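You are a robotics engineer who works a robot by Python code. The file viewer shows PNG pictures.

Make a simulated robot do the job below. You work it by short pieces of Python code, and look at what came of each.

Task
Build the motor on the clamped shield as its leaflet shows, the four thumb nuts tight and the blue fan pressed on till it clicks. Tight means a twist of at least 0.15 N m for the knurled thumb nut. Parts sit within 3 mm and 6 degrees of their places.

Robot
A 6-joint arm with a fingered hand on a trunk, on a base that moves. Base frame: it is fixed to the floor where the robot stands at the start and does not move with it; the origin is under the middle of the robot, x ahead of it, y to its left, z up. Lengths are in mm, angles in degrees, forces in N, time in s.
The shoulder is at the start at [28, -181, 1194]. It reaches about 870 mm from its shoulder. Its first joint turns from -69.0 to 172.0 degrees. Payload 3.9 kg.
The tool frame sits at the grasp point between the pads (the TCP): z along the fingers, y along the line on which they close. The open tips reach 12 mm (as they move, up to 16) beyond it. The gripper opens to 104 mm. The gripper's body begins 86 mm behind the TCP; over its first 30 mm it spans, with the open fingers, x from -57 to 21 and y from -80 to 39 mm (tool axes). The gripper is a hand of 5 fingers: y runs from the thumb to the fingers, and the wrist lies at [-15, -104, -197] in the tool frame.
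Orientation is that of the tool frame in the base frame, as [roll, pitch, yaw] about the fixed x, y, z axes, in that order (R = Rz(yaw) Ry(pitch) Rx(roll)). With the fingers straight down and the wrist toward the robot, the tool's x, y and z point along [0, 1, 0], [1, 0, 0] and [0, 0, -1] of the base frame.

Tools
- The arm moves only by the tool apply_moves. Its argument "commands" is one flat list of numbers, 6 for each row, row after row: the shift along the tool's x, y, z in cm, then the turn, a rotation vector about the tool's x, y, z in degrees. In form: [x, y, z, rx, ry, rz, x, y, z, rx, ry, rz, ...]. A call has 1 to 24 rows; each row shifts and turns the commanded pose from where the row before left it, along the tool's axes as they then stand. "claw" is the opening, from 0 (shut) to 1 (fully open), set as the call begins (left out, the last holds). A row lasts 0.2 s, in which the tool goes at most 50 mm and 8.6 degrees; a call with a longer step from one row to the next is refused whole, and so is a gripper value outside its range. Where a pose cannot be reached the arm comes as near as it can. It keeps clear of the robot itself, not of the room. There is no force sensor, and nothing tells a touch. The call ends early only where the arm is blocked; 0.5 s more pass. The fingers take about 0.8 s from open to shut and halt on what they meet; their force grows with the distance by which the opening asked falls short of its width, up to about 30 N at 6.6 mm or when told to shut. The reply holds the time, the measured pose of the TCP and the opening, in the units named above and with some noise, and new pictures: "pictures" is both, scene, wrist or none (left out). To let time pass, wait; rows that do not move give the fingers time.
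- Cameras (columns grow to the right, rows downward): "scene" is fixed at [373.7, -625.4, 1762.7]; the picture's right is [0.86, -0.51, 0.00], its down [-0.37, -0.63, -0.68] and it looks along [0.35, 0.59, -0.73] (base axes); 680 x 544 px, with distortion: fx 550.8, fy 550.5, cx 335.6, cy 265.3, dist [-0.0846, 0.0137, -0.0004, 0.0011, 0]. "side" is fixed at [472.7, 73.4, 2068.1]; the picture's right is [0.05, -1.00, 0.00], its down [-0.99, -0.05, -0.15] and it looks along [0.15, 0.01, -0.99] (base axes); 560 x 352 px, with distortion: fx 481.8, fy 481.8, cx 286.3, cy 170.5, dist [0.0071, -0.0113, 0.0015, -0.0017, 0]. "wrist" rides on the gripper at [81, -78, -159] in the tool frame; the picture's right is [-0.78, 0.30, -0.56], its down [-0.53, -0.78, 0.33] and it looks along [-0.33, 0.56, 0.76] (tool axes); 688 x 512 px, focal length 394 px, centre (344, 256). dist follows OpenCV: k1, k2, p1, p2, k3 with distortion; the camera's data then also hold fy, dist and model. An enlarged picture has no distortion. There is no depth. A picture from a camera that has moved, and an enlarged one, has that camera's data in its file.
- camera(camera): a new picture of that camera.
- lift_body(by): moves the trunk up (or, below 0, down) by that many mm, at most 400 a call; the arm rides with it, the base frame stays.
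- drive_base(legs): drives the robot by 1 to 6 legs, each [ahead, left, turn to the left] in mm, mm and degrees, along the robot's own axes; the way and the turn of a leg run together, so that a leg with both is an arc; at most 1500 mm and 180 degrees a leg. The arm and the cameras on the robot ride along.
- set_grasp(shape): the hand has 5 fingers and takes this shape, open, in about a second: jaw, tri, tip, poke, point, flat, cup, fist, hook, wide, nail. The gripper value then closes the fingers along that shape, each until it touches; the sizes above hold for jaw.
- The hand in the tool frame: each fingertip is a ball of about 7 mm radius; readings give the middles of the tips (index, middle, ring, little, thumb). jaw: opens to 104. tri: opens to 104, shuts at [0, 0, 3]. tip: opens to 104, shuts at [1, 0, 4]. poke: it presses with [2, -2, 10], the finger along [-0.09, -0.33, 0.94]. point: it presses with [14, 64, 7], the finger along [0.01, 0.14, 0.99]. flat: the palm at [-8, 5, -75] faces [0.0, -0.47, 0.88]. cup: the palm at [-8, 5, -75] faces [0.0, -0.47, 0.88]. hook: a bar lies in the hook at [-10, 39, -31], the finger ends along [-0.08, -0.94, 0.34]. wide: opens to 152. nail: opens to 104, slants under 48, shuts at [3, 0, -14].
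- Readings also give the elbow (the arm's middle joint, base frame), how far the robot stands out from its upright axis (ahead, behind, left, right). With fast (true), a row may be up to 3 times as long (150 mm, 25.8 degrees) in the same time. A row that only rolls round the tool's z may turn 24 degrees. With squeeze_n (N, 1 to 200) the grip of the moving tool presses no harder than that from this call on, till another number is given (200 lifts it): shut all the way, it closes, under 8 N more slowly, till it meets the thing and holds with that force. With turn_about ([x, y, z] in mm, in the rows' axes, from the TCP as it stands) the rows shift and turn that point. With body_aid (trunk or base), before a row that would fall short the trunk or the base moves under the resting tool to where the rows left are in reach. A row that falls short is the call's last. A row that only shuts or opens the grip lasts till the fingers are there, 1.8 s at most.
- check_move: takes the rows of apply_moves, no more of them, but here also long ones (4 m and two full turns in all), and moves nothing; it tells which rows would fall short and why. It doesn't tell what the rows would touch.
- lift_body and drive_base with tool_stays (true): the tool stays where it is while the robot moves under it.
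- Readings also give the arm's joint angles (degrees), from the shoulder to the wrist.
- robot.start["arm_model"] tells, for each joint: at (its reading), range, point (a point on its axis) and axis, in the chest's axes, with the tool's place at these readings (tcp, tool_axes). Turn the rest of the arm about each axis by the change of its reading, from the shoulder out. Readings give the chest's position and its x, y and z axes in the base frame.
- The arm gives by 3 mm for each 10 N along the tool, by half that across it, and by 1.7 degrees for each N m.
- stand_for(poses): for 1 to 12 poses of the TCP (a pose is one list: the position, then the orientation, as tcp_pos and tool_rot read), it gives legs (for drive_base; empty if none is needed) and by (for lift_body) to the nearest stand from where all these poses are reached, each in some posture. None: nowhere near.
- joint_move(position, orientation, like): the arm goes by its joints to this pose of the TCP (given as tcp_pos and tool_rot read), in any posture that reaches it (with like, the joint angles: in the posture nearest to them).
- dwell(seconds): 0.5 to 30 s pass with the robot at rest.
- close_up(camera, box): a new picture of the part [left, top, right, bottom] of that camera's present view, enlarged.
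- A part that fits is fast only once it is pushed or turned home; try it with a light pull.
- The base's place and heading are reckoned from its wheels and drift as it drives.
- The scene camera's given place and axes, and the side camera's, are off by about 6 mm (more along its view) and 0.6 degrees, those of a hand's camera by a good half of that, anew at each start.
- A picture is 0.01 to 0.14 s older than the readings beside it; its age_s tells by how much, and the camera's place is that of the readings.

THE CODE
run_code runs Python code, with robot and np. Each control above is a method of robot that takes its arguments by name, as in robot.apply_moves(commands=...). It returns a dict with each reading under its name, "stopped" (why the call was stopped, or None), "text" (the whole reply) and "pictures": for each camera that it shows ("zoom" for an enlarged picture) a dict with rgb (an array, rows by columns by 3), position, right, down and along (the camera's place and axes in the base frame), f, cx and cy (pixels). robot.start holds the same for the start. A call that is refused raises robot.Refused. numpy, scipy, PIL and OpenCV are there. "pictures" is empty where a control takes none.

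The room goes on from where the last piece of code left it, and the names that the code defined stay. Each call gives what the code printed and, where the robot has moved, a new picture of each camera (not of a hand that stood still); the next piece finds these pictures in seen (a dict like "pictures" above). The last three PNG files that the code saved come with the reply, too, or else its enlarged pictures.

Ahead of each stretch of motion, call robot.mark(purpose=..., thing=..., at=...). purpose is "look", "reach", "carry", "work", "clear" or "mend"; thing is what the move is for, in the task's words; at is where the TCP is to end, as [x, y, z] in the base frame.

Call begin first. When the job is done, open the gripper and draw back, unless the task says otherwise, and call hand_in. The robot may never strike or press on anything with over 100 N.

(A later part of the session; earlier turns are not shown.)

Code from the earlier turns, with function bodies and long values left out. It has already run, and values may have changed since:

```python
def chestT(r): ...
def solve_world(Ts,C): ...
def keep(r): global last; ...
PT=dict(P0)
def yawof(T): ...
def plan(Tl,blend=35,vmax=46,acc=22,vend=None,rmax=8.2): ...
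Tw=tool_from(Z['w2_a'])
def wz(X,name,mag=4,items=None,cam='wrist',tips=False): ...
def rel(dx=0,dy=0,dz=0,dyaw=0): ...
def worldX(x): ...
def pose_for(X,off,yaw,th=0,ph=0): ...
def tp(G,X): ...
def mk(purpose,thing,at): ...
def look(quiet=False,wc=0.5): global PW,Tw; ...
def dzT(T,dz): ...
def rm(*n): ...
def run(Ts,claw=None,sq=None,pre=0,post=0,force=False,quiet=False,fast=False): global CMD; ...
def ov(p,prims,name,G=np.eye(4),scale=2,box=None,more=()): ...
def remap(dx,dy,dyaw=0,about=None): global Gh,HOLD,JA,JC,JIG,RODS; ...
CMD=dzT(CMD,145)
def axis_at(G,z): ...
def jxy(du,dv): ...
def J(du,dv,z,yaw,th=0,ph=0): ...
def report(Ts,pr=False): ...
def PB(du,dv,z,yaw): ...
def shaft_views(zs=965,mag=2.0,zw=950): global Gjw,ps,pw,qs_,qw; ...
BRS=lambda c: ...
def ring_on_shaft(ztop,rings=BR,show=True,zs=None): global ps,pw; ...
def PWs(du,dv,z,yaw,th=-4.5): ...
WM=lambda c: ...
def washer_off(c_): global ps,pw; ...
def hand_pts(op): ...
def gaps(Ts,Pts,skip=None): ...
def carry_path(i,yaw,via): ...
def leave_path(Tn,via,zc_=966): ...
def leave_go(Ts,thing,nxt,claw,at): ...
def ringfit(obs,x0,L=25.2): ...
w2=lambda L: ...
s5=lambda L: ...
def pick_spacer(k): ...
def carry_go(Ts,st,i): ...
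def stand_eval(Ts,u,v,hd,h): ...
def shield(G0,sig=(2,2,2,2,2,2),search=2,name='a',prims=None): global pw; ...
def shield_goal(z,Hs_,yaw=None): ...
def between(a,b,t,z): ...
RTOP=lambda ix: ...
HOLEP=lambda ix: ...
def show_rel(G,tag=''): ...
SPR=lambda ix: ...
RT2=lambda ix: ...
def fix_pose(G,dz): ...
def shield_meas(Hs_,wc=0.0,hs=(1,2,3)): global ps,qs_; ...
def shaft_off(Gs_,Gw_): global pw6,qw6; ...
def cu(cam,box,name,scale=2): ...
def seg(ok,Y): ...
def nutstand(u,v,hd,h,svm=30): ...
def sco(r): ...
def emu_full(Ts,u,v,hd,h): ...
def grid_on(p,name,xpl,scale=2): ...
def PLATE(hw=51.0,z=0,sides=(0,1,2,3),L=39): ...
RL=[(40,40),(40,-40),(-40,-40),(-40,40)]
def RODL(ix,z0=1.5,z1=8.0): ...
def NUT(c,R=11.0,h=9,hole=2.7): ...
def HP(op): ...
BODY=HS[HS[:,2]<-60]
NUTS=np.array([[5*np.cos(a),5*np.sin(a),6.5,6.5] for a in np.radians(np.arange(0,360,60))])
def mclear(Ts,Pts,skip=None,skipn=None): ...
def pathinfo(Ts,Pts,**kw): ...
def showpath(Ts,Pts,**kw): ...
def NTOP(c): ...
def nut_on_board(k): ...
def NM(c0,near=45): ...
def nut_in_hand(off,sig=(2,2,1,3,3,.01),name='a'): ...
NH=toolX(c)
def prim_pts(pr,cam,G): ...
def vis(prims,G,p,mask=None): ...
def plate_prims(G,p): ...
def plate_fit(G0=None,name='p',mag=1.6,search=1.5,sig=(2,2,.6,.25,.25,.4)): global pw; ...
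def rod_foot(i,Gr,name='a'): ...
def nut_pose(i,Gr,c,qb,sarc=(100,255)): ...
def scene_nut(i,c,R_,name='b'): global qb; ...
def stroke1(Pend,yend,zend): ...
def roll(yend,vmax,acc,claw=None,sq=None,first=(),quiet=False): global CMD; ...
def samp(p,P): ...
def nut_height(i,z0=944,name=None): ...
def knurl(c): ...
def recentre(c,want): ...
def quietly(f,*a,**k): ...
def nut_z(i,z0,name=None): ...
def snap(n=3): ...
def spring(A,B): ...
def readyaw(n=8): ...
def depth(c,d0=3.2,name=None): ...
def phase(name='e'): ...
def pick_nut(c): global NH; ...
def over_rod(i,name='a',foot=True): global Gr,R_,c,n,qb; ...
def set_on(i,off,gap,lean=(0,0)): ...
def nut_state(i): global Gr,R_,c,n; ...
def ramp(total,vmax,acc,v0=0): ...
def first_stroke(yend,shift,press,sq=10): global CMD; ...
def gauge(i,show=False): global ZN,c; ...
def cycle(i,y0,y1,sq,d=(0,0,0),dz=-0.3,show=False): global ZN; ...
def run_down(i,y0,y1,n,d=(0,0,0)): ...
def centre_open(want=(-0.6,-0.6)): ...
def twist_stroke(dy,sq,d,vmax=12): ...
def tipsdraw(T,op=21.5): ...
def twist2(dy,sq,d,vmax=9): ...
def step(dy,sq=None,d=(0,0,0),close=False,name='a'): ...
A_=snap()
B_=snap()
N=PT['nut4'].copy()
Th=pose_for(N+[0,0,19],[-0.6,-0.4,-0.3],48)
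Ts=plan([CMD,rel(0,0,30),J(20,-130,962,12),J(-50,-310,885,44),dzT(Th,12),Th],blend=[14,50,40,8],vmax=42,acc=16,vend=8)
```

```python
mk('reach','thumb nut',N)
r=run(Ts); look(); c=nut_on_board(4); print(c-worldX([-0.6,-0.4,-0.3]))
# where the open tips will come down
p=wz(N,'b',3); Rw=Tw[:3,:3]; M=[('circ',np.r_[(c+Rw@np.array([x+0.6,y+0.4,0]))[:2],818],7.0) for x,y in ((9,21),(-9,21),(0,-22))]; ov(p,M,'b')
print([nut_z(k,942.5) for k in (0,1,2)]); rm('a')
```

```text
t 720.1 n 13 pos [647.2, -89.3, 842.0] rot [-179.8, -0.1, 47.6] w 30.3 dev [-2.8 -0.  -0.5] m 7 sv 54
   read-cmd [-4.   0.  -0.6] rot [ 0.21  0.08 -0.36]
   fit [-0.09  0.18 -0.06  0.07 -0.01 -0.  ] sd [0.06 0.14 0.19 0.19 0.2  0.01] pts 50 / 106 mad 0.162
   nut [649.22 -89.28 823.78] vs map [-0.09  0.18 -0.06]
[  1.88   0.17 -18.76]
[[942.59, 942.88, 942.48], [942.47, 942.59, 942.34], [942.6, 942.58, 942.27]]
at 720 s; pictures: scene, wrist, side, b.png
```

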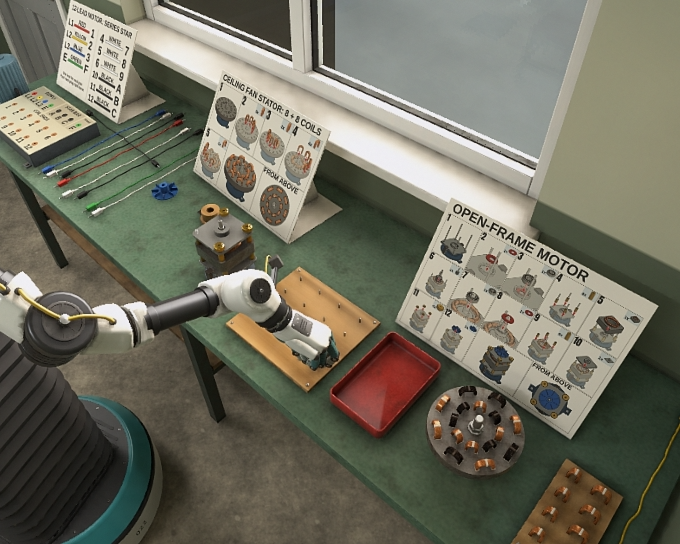

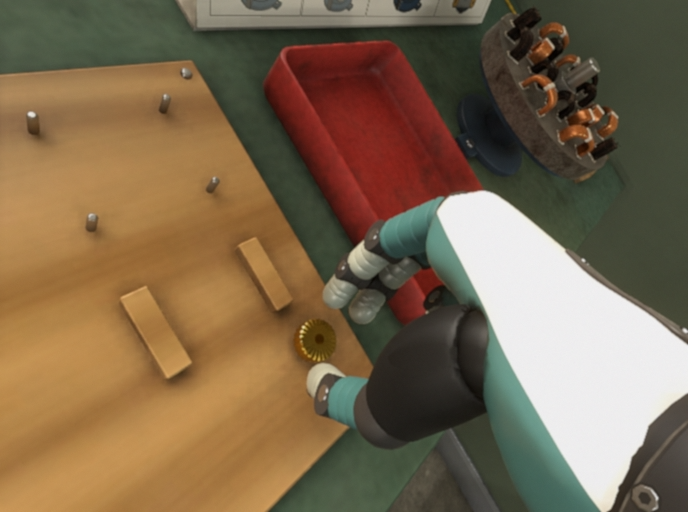

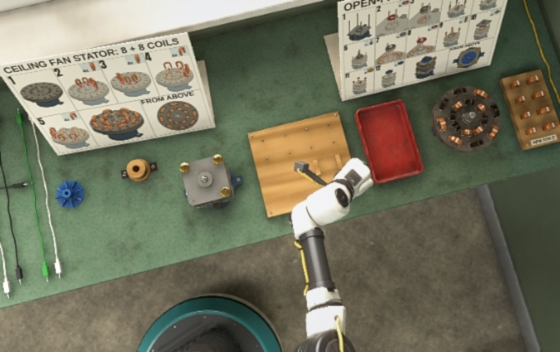

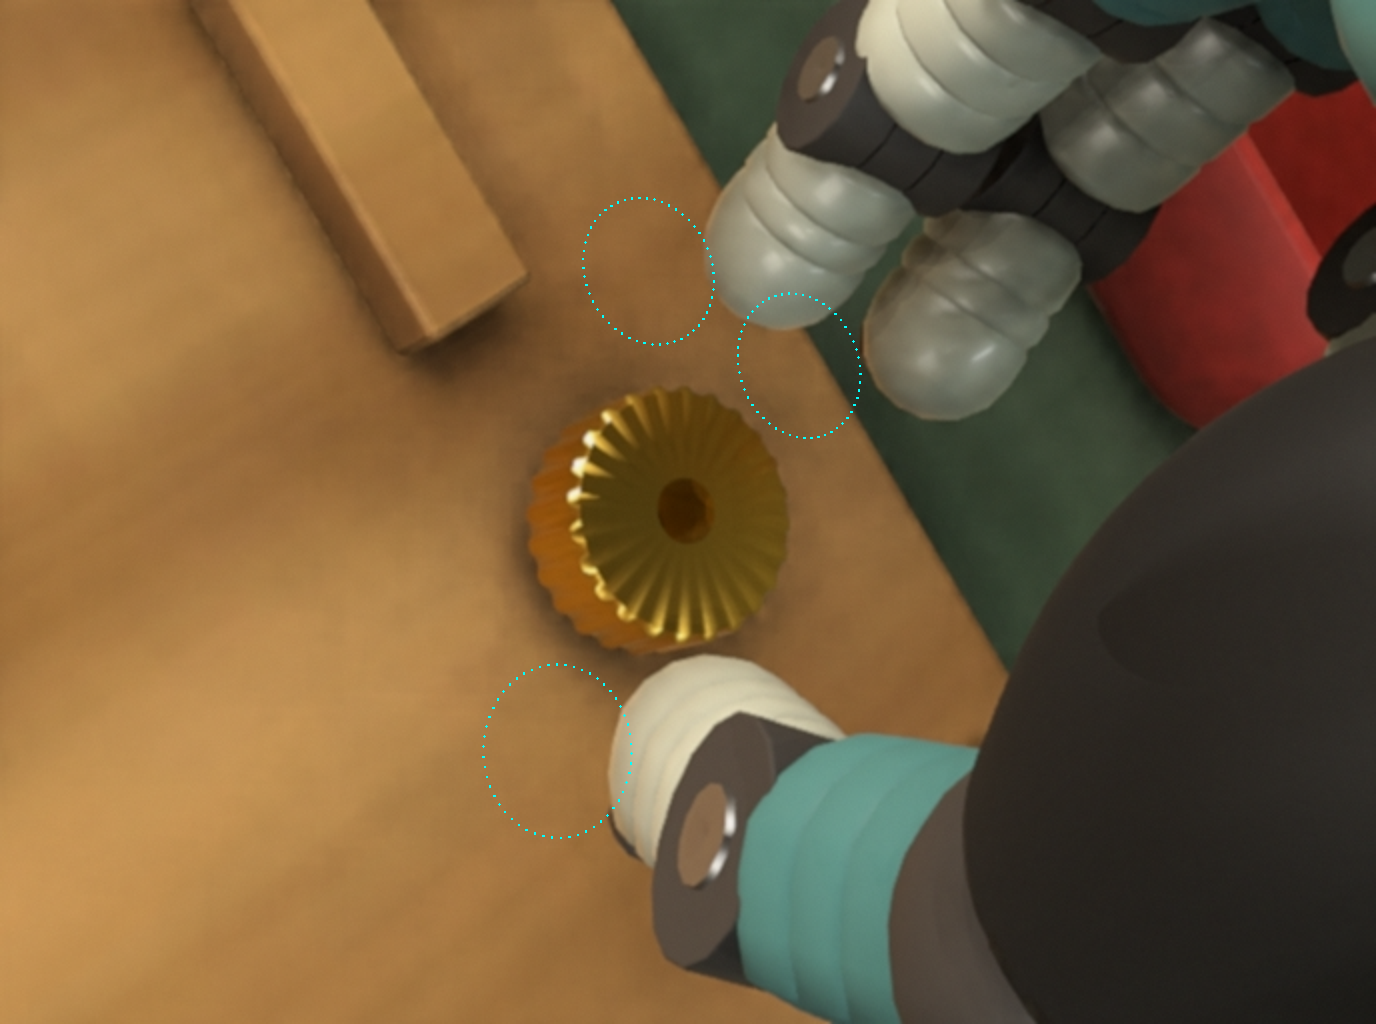

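```python
c=quietly(pick_nut,c); LEFT=[]
i=3
for yw in (215,205):
    Te=pose_for([*RODS[i],939.3+13+7],NH,yw,0,1.5)
    for via in ([J(-40,-190,900,100),J(-60,-60,975,160),J(-55,20,970,200)],[J(-10,-200,910,100),J(-20,-70,985,160),J(-45,20,975,200)],[J(-50,-140,915,115),J(-75,-50,965,170),J(-62,25,967,205)]):
        Ts=plan([CMD,rel(0,0,30),*via,dzT(Te,5),Te],blend=[20,50,45,25,5],vmax=40,acc=15,vend=7)
        print(yw); showpath(Ts,np.r_[HP(14),NUTS])
```

```text
step [  1.9   0.2 -18.8]
t 721.1 n 3 pos [648.8, -86.2, 823.1] rot [-179.7, -0.1, 47.6] w 30.3 dev [-3.1  2.9 -0.7] m 50 sv 59
t 722.7 n 1 pos [648.6, -86.4, 823.0] rot [-179.8, -0.1, 47.6] w 16.4 dev [-3.3  2.7 -0.8] m 50 sv 59
   tips [[9.0, 12.8, 3.9], [-8.9, 13.2, 4.0], [1.4, -17.5, 3.3]]
   nut top: tool [-1.7  -0.73 -0.27] world [648.85 -88.83 823.69] lean [ 0.2 -1.5]
215
{'n': 25, 'm': -99.0, 'sv': 13.0, 'q2': 35.0, 'step': 13.0, 'c': [70.0, 73.0, 75.0, 74.0, 76.0, 79.0, 81.0, 89.0, 95.0, 83.0, 63.0, 44.0, 27.0, 17.0, 14.0, 16.0, 17.0, 19.0, 24.0, 23.0, 18.0, 15.0, 13.0, 11.0, 7.0]}
    [(-61, -339, 834, 48), (-60, -330, 855, 51), (-57, -307, 864, 59), (-53, -283, 871, 67), (-50, -260, 878, 75), (-47, -237, 885, 84), (-44, -215, 893, 92), (-43, -194, 901, 100), (-44, -174, 910, 108), (-45, -156, 920, 116), (-48, -138, 930, 124), (-51, -121, 940, 132), (-53, -103, 950, 140), (-56, -86, 959, 148), (-57, -69, 966, 156), (-58, -52, 970, 164), (-58, -36, 973, 172), (-57, -19, 972, 180), (-56, -3, 971, 188), (-55, 12, 970, 196), (-52, 23, 969, 203), (-48, 31, 967, 208), (-45, 36, 965, 212), (-42, 39, 963, 214), (-42, 40, 959, 215)]
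215
{'n': 25, 'm': 5.0, 'sv': 45.0, 'q2': 35.0, 'step': 10.0, 'c': [70.0, 72.0, 71.0, 68.0, 67.0, 73.0, 73.0, 81.0, 90.0, 93.0, 75.0, 59.0, 46.0, 36.0, 28.0, 26.0, 25.0, 16.0, 18.0, 28.0, 22.0, 17.0, 14.0, 11.0, 7.0]}
    [(-61, -339, 834, 48), (-58, -330, 855, 51), (-50, -309, 866, 59), (-42, -287, 875, 67), (-34, -266, 883, 75), (-26, -244, 892, 83), (-20, -223, 901, 92), (-15, -203, 910, 100), (-13, -184, 920, 108), (-13, -166, 930, 116), (-14, -148, 940, 124), (-15, -131, 950, 132), (-17, -114, 960, 140), (-18, -96, 969, 148), (-21, -78, 976, 156), (-24, -61, 980, 164), (-28, -43, 981, 172), (-33, -24, 980, 180), (-38, -6, 978, 188), (-42, 11, 975, 196), (-44, 23, 972, 203), (-43, 31, 969, 208), (-42, 36, 966, 212), (-42, 39, 963, 214), (-42, 40, 959, 215)]
215
{'n': 25, 'm': 5.0, 'sv': 19.0, 'q2': 35.0, 'step': 14.0, 'c': [70.0, 74.0, 78.0, 79.0, 82.0, 85.0, 89.0, 96.0, 94.0, 71.0, 52.0, 34.0, 20.0, 11.0, 12.0, 6.0, 10.0, 16.0, 23.0, 25.0, 19.0, 16.0, 13.0, 11.0, 7.0]}
    [(-61, -339, 834, 48), (-61, -329, 855, 51), (-60, -305, 864, 59), (-58, -282, 871, 67), (-57, -258, 879, 75), (-55, -234, 886, 84), (-54, -210, 894, 92), (-53, -186, 901, 100), (-52, -164, 908, 108), (-53, -145, 916, 116), (-55, -128, 923, 124), (-58, -113, 930, 132), (-61, -99, 938, 140), (-65, -86, 945, 148), (-68, -72, 952, 156), (-70, -58, 957, 164), (-71, -43, 962, 172), (-70, -27, 965, 180), (-68, -11, 966, 188), (-65, 7, 966, 196), (-61, 20, 966, 203), (-55, 30, 966, 208), (-48, 36, 965, 212), (-43, 39, 963, 214), (-42, 40, 959, 215)]
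205
{'n': 24, 'm': -99.0, 'sv': 13.0, 'q2': 38.0, 'step': 14.0, 'c': [70.0, 73.0, 75.0, 75.0, 76.0, 79.0, 81.0, 88.0, 95.0, 84.0, 65.0, 46.0, 29.0, 18.0, 14.0, 15.0, 17.0, 19.0, 23.0, 25.0, 19.0, 15.0, 11.0, 7.0]}
    [(-61, -339, 834, 48), (-60, -330, 855, 51), (-57, -307, 864, 59), (-54, -284, 871, 67), (-50, -261, 878, 75), (-47, -238, 885, 83), (-44, -216, 893, 91), (-43, -195, 901, 99), (-44, -176, 910, 107), (-45, -157, 919, 115), (-48, -140, 929, 123), (-50, -123, 939, 131), (-53, -105, 949, 139), (-56, -88, 958, 147), (-57, -71, 965, 155), (-58, -54, 970, 163), (-58, -38, 972, 171), (-58, -22, 973, 179), (-57, -6, 972, 187), (-55, 8, 971, 194), (-53, 19, 969, 199), (-48, 30, 967, 202), (-43, 39, 963, 205), (-42, 40, 959, 205)]
205
{'n': 24, 'm': 12.0, 'sv': 45.0, 'q2': 38.0, 'step': 10.0, 'c': [70.0, 72.0, 71.0, 68.0, 67.0, 73.0, 73.0, 80.0, 90.0, 95.0, 76.0, 60.0, 47.0, 37.0, 29.0, 26.0, 25.0, 17.0, 17.0, 26.0, 24.0, 17.0, 11.0, 7.0]}
    [(-61, -339, 834, 48), (-58, -331, 855, 51), (-50, -309, 866, 59), (-43, -288, 874, 67), (-35, -266, 883, 75), (-27, -245, 892, 83), (-20, -224, 901, 91), (-16, -204, 910, 99), (-13, -185, 919, 107), (-13, -167, 929, 115), (-14, -150, 939, 123), (-15, -133, 949, 131), (-17, -115, 959, 139), (-18, -98, 968, 147), (-20, -80, 975, 155), (-23, -63, 979, 163), (-27, -45, 981, 171), (-32, -27, 980, 179), (-37, -9, 978, 187), (-41, 6, 976, 194), (-43, 19, 974, 199), (-43, 30, 969, 203), (-42, 39, 964, 205), (-42, 40, 959, 205)]
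205
{'n': 24, 'm': 12.0, 'sv': 19.0, 'q2': 38.0, 'step': 14.0, 'c': [70.0, 74.0, 78.0, 78.0, 82.0, 85.0, 89.0, 96.0, 92.0, 69.0, 50.0, 32.0, 19.0, 11.0, 11.0, 6.0, 11.0, 17.0, 23.0, 25.0, 19.0, 15.0, 11.0, 7.0]}
    [(-61, -339, 834, 48), (-61, -329, 855, 51), (-59, -305, 864, 59), (-58, -281, 872, 68), (-57, -257, 879, 76), (-55, -232, 887, 84), (-54, -208, 894, 92), (-53, -184, 901, 100), (-52, -162, 909, 108), (-53, -143, 916, 116), (-56, -127, 924, 125), (-58, -111, 931, 133), (-62, -98, 939, 141), (-65, -84, 946, 149), (-68, -70, 953, 157), (-70, -56, 958, 165), (-71, -41, 962, 174), (-70, -25, 965, 182), (-68, -8, 966, 190), (-65, 7, 966, 196), (-61, 20, 966, 202), (-52, 32, 966, 205), (-43, 39, 963, 205), (-42, 40, 959, 205)]
at 723 s; pictures: scene, wrist, side, a.png
```

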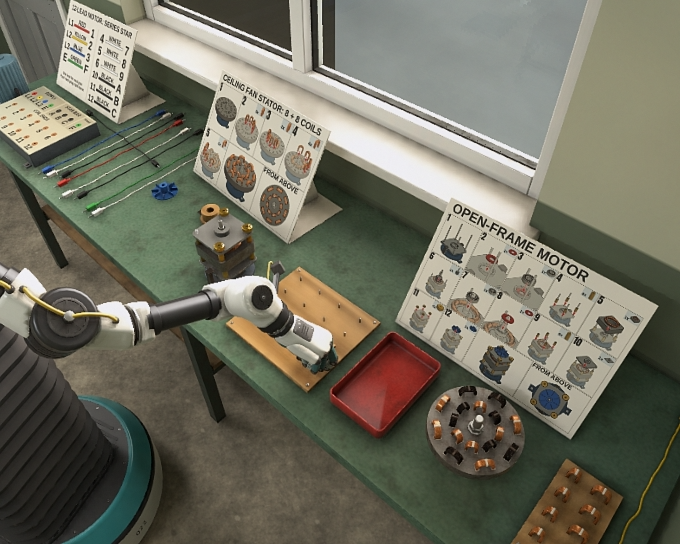

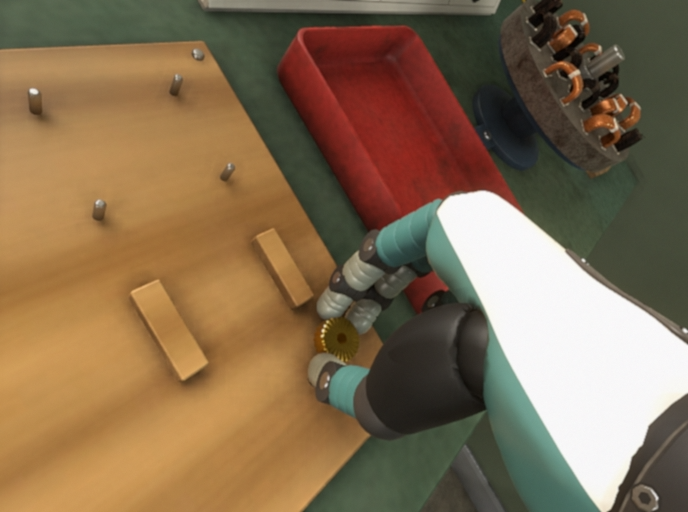

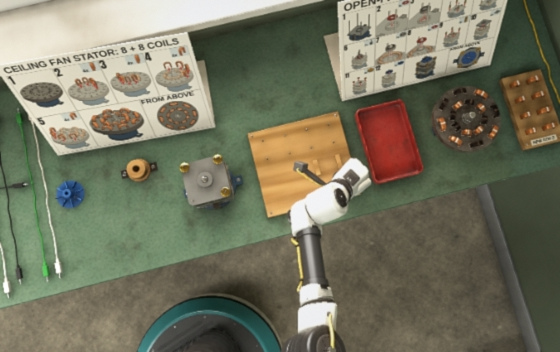

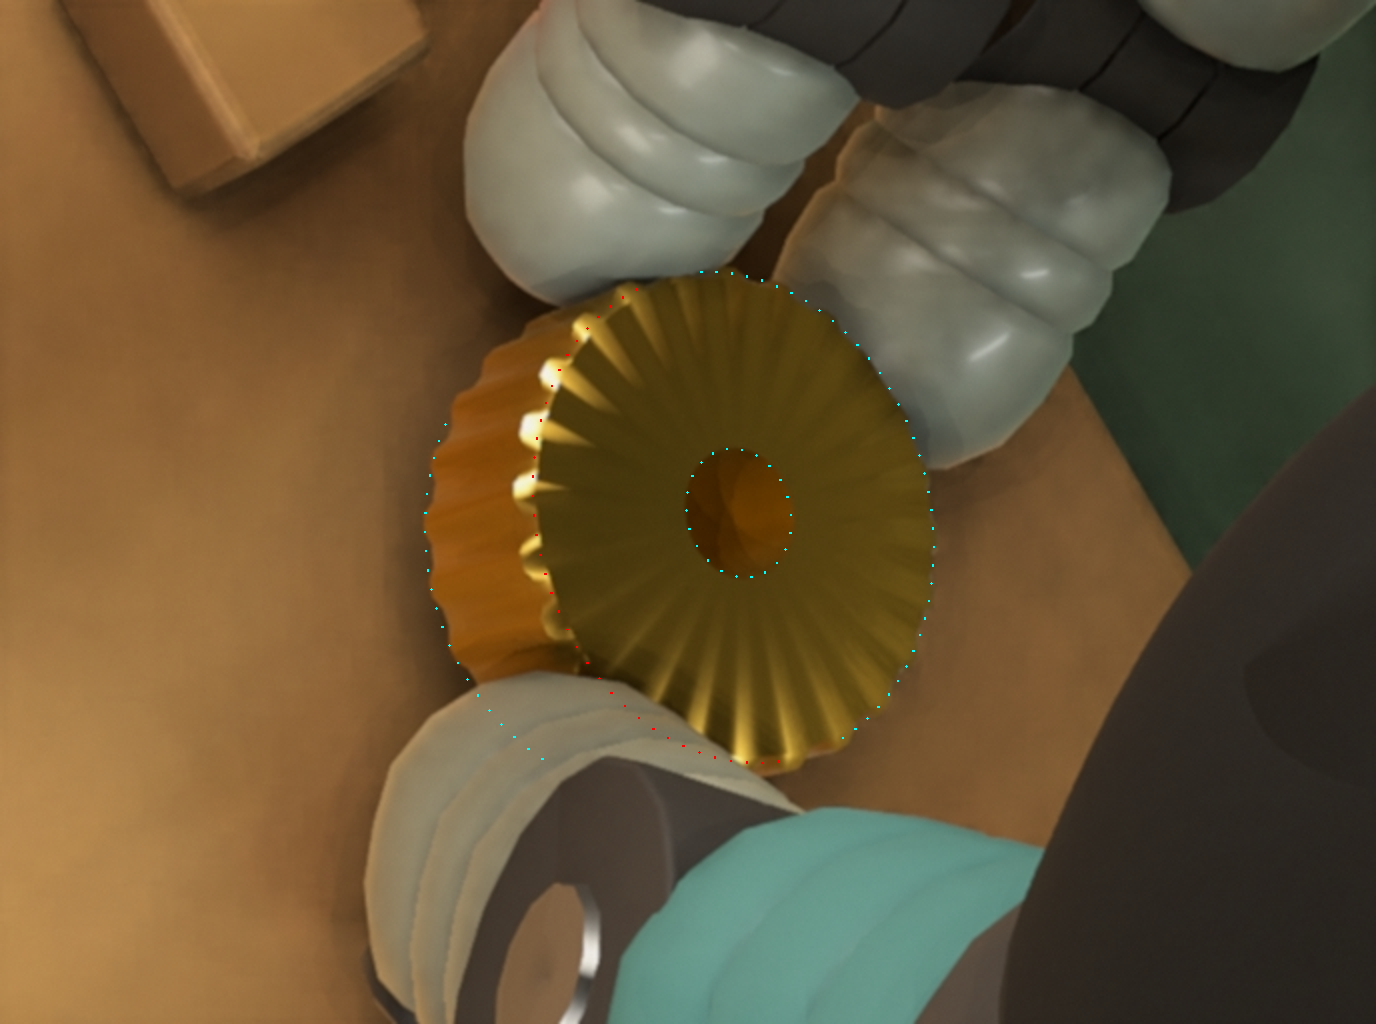

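```python
Te=pose_for([*RODS[i],939.3+13+7],NH,208,0,1.5)
Ts=plan([CMD,rel(0,0,30),J(-10,-200,910,100),J(-20,-70,985,160),J(-45,20,975,200),dzT(Te,5),Te],blend=[20,50,45,25,5],vmax=40,acc=16,vend=8)
print(len(Ts)); showpath(Ts,np.r_[HP(14),NUTS])
mk('carry','thumb nut',[*RODS[i],945])
r=run(Ts); quietly(over_rod,i)
```

```text
24
{'n': 24, 'm': 10.0, 'sv': 45.0, 'q2': 37.0, 'step': 10.0, 'c': [70.0, 72.0, 71.0, 68.0, 67.0, 73.0, 73.0, 81.0, 90.0, 94.0, 76.0, 60.0, 47.0, 37.0, 29.0, 26.0, 25.0, 17.0, 17.0, 27.0, 23.0, 16.0, 12.0, 7.0]}
    [(-61, -339, 835, 48), (-58, -329, 856, 52), (-50, -308, 866, 60), (-42, -287, 875, 68), (-34, -265, 884, 76), (-26, -244, 892, 83), (-20, -223, 901, 91), (-15, -204, 910, 99), (-13, -185, 920, 107), (-13, -167, 929, 115), (-14, -149, 939, 123), (-15, -132, 949, 131), (-17, -115, 959, 139), (-18, -98, 968, 147), (-20, -80, 975, 155), (-23, -63, 979, 163), (-27, -45, 981, 171), (-32, -27, 980, 179), (-37, -9, 978, 187), (-41, 8, 976, 195), (-44, 22, 973, 200), (-43, 32, 968, 205), (-42, 39, 964, 207), (-42, 40, 959, 208)]
t 728.0 n 24 pos [559.1, 282.0, 960.7] rot [178.2, 0.0, -152.4] w 13.3 dev [-0.7  2.4  1.6] m 10 sv 45
   plate centre [  2.09  -0.59 929.68] lean [ 0.02 -0.  ] yaw -0.2 holes [[2.3, -0.7], [2.0, -0.8], [1.9, -0.5], [2.2, -0.4]]
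   nut top: tool [-2.33 -1.2  -0.13] world [562.14 280.73 959.76] lean [2.  1.2]
   nut off [-1.68  1.45 20.47] bottom [-2.13  1.18  7.48]
   by the foot [-1.04  2.36 30.07]
at 728 s; pictures: scene, wrist, side, p.png, a.png, b.png
```

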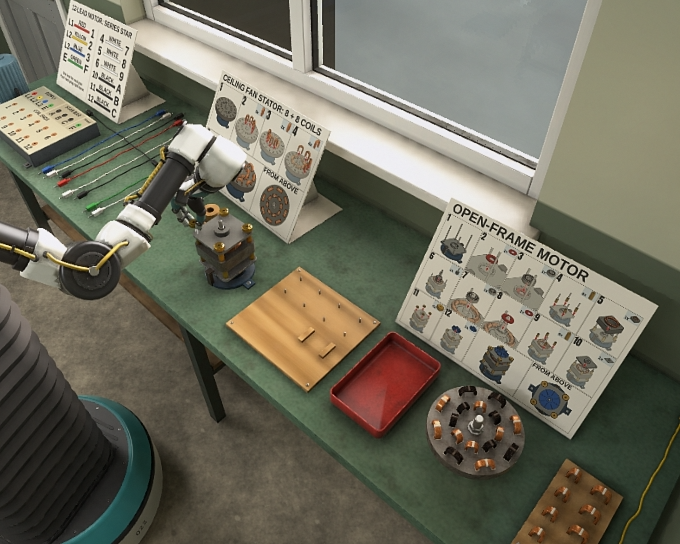

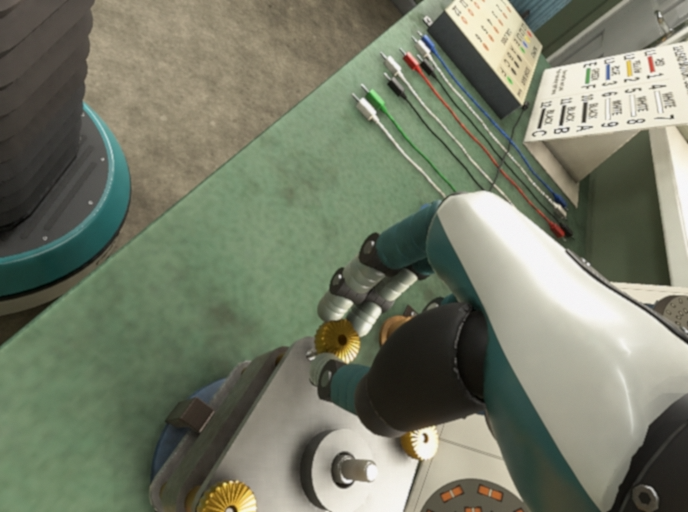

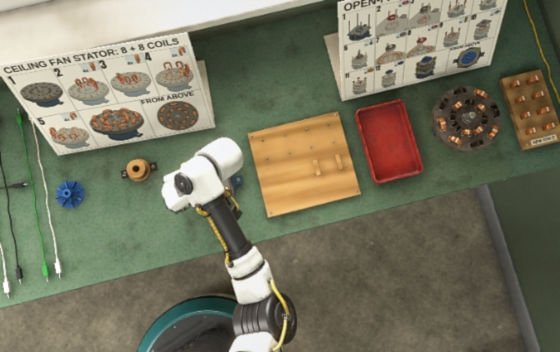

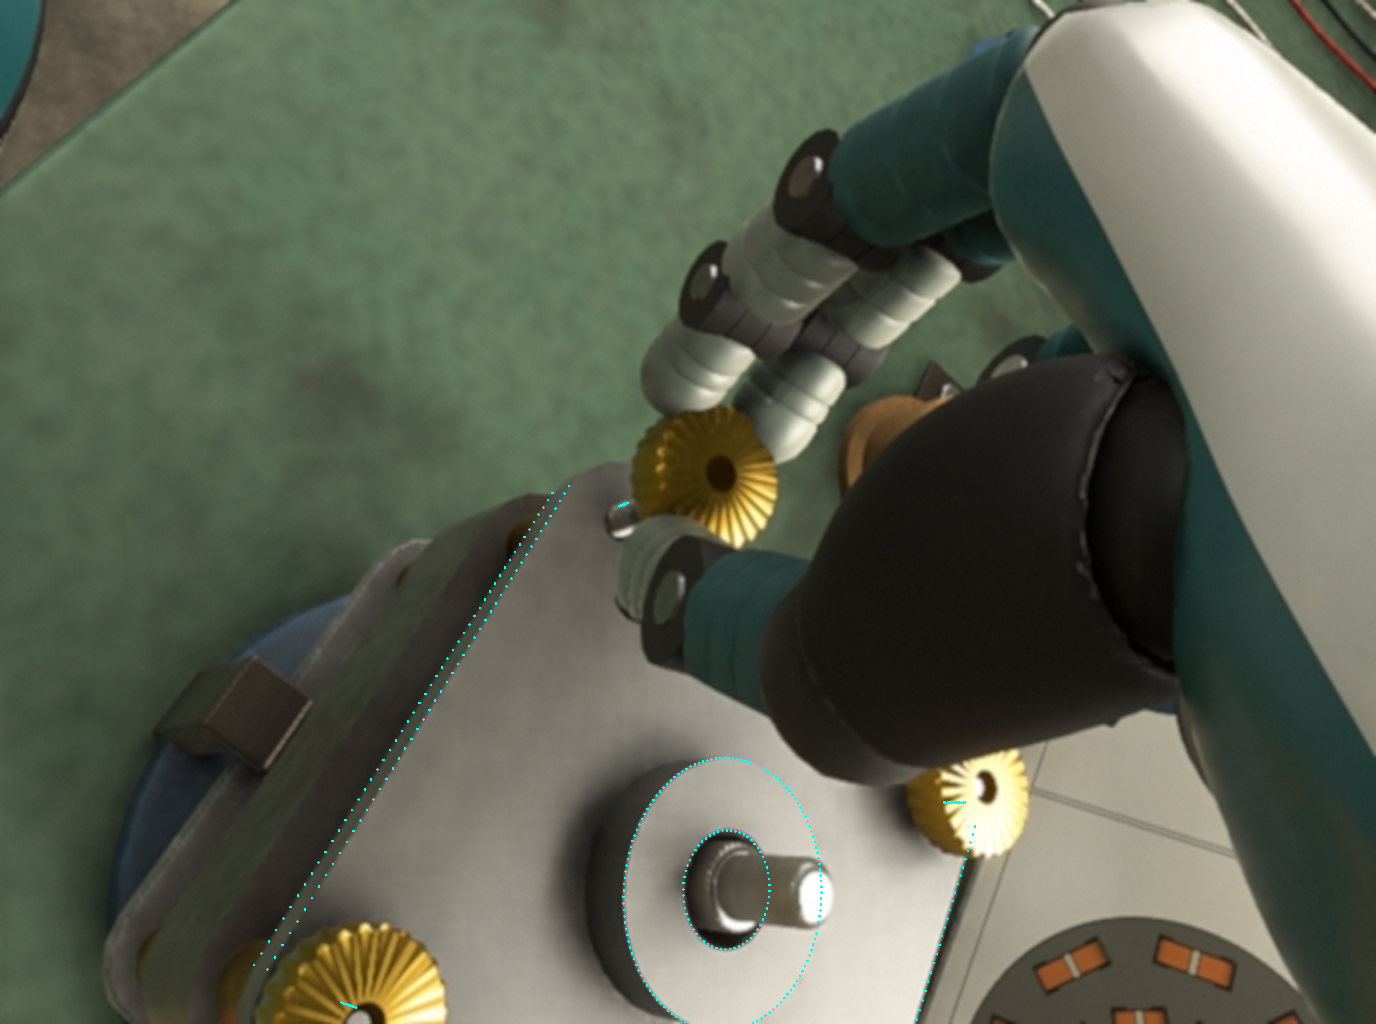

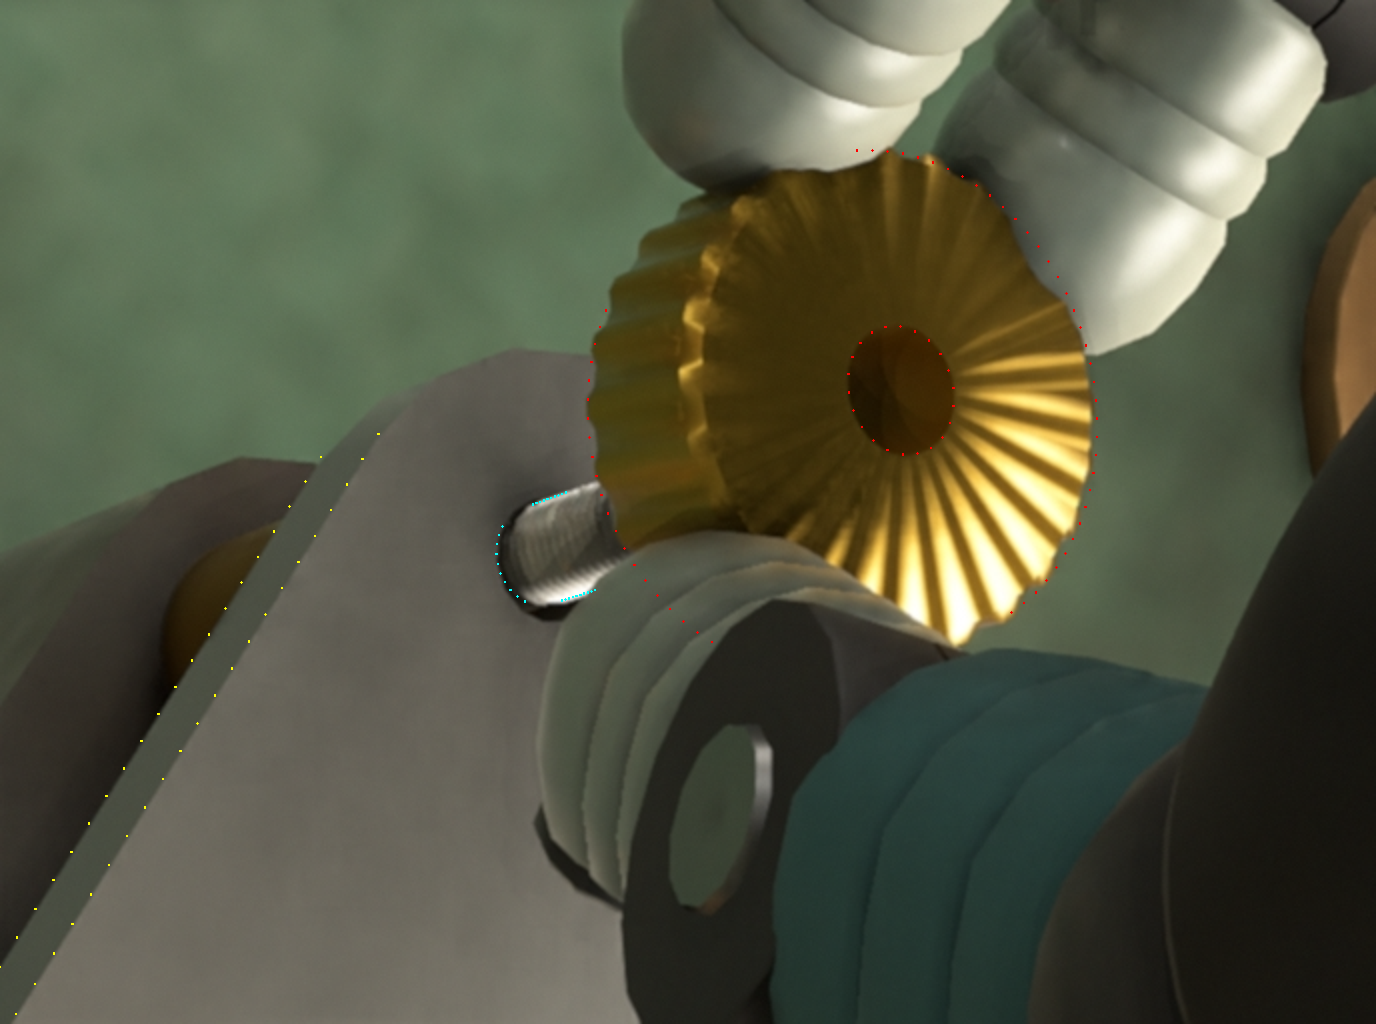

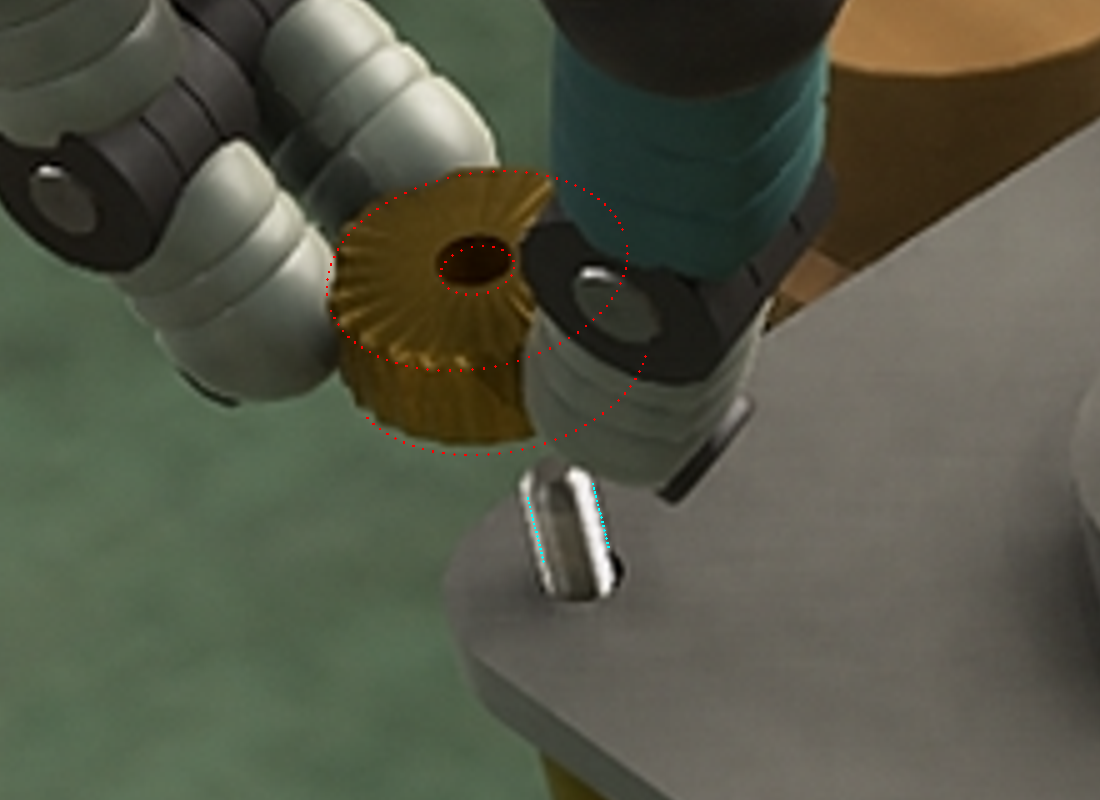

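```python
c=quietly(set_on,i,(-1.5,2.2),7.4)
```

```text
t 729.9 n 5 pos [561.4, 278.7, 949.5] rot [178.2, 0.1, -152.4] w 13.2 dev [0.1 1.3 1.6] m 12 sv 70
t 730.7 n 2 pos [561.3, 279.5, 945.5] rot [178.2, 0.1, -152.4] w 13.4 dev [0.  2.1 1.6] m 12 sv 69
   plate centre [  2.19   0.78 930.43] lean [-0.02  0.06] yaw -0.18 holes [[2.3, 0.7], [2.1, 0.6], [2.0, 0.9], [2.3, 0.9]]
   nut top: tool [-3.3  -0.14 -0.08] world [563.89 281.37 945.34] lean [0.6 1.5]
   nut off [-0.01  0.73  5.36]
at 731 s; pictures: scene, wrist, side, a.png, b.png
```

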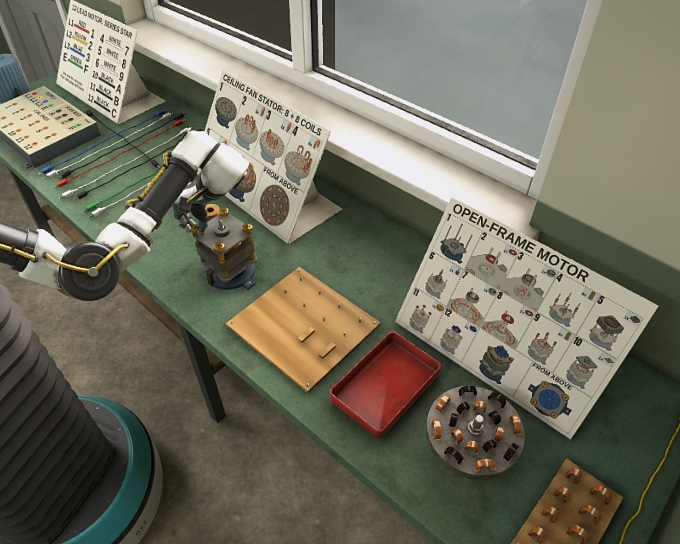

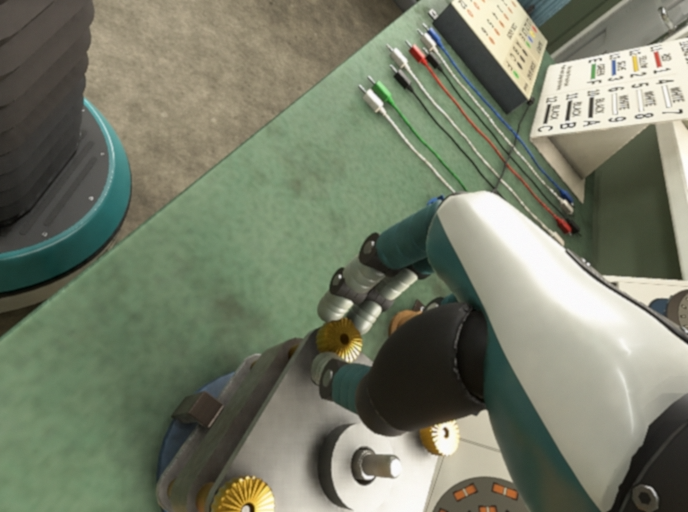

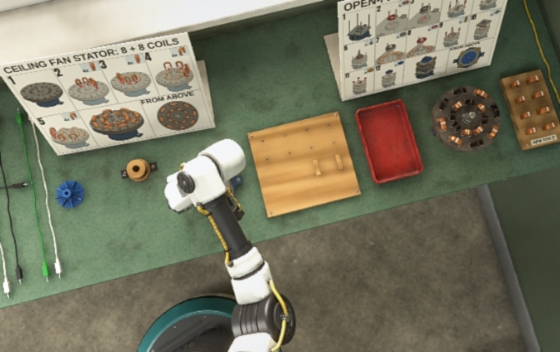

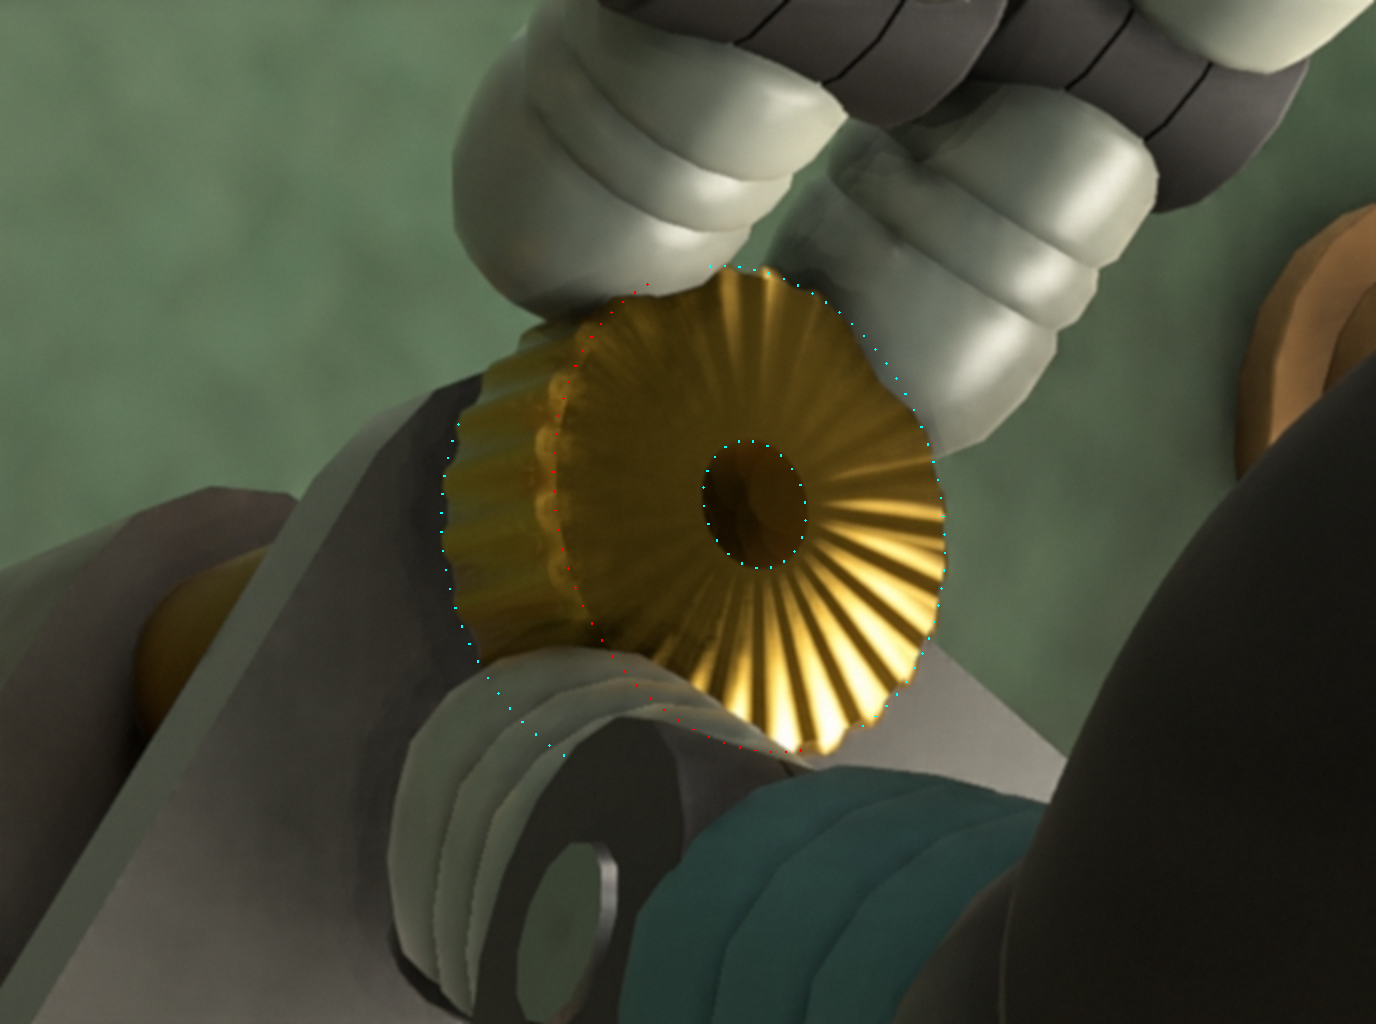

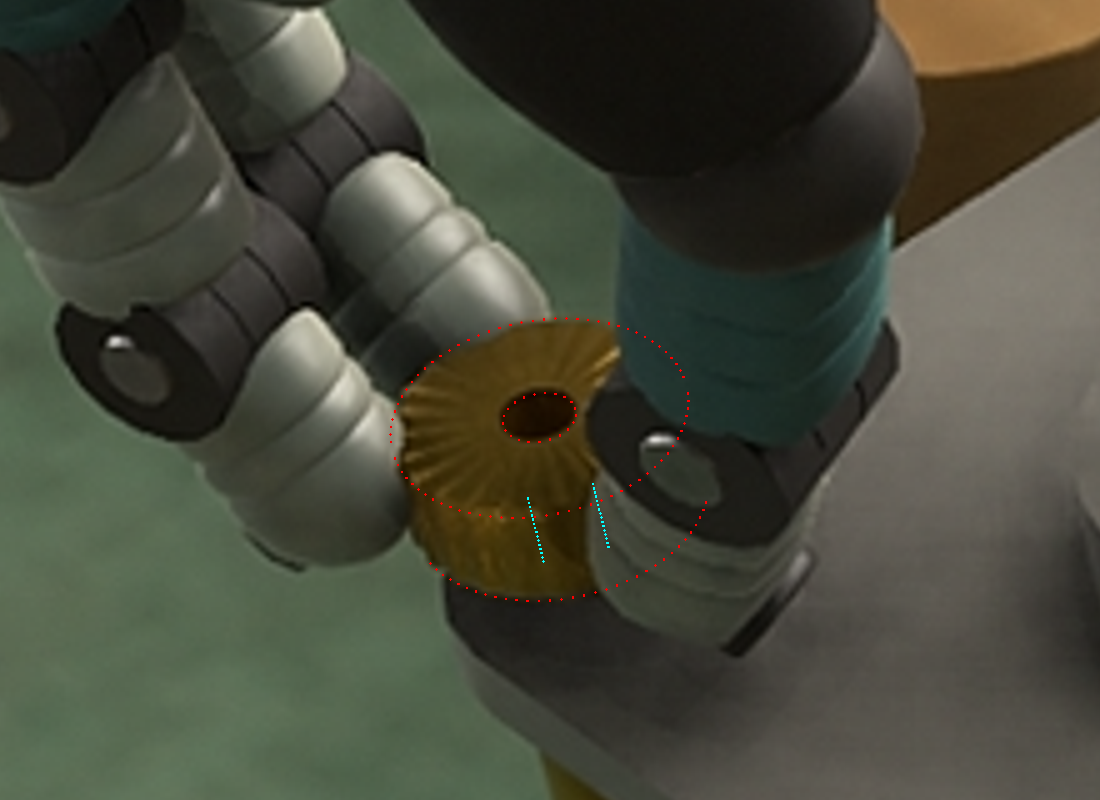

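```python
for nc,op,z in (((-2.5,-0.7,0),14,944),((-0.3,-0.7,0),14,943),((-0.3,-0.7,0),20.3,944.5),((-0.3,-0.7,0),20.3,942),((-0.3,-0.7,0),19,942)):
    Ts=[pose_for([*RODS[3],z],nc,y) for y in range(210,10,-10)]
    print(nc,op,z,mclear(Ts,np.r_[HP(op)[HP(op)[:,2]<-3],BODY],skip=3).round(1))
Ts=[pose_for([*RODS[3],943],(-0.3,-0.7,0),y) for y in range(210,0,-10)]; Q,m,sv,Ps=solve_world(np.array(Ts),chestT(last)); print(m.round(),sv.round())
```

```text
(-2.5, -0.7, 0) 14 944 [17.7 18.3 17.7 16.8 15.9 15.1 14.8 14.8 14.8 14.8 14.5 11.7  9.8  6.9  5.6  7.7  8.4  8.1  8.5  9.7]
(-0.3, -0.7, 0) 14 943 [15.7 17.3 16.7 15.7 14.7 14.  13.8 13.8 13.8 13.8 12.2  9.7  8.2  5.3  5.   8.2  8.1  8.3  8.9 10.6]
(-0.3, -0.7, 0) 20.3 944.5 [14.6 18.3 19.3 19.2 17.6 16.2 15.4 15.3 15.3 15.3 11.8  8.6  6.6  4.1  3.5  6.7  6.2  6.3  7.3  9.6]
(-0.3, -0.7, 0) 20.3 942 [12.9 16.8 16.8 16.8 15.4 13.8 12.9 12.8 12.8 12.8 10.4  6.9  4.6  2.6  1.9  5.4  4.4  4.3  5.5  8. ]
(-0.3, -0.7, 0) 19 942 [13.3 16.8 16.8 16.5 14.9 13.6 12.8 12.8 12.8 12.8 10.7  7.3  5.2  3.   2.4  5.9  5.1  4.9  6.   8.4]
[11. 18. 26. 33. 39. 41. 38. 36. 34. 33. 34. 35. 32. 29. 26. 22. 18. 14.  9.  5.  0.] [ 70.  73.  74.  74.  74.  73.  73.  73.  74.  76.  78.  82.  86.  90.  95.  99. 104. 108. 111. 111. 107.]
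at 731 s; pictures: none, as the robot has not moved
```

```python
mk('work','thumb nut',[*RODS[i],942])
NC=np.array([-2.4,-0.6,0]); r=first_stroke(22,[-0.3,1.2],1.0)
look(True,wc=0); Gr=plate_fit(sig=(3,3,1.5,.25,.25,.4)); c,n=nut_in_hand([NC[0],NC[1],-0.8],sig=(2,2,.6,4,4,.01)); R_=tp(Gr,[*RL[i],9.6]); print('nut off',(c-R_).round(2)); rm('p'); scene_nut(i,c,R_); print(CMD[:3,3])
```

```text
t 734.6 n 17 yaw 21.7 w 13.5 dev [0.5 2.3 0.9] tips [[9.1, 10.7, 4.5], [-9.1, 13.0, 3.9], [1.8, -17.2, 2.3]]
   fit [ 2.12  2.93  0.5   0.21  0.08 -0.21] sd [0.09 0.22 0.39 0.15 0.2  0.14] pts 305 / 442 mad 0.084
   plate centre [  2.03   2.74 930.03] lean [ 0.08 -0.21] yaw -0.21 holes [[2.2, 2.7], [1.9, 2.6], [1.8, 2.9], [2.1, 2.9]]
   fit [ 0.24  1.11 -0.3   1.77 -0.38 -0.  ] sd [0.15 0.29 0.46 0.99 1.05 0.01] pts 51 / 80 mad 0.078
   nut top: tool [-1.77 -1.54 -0.5 ] world [563.35 282.03 944.41] lean [-0.4 -1.8]
nut off [-0.42 -0.56  4.61]
[565.84 279.49 942.84]
at 735 s; pictures: scene, wrist, side, a.png, b.png
```

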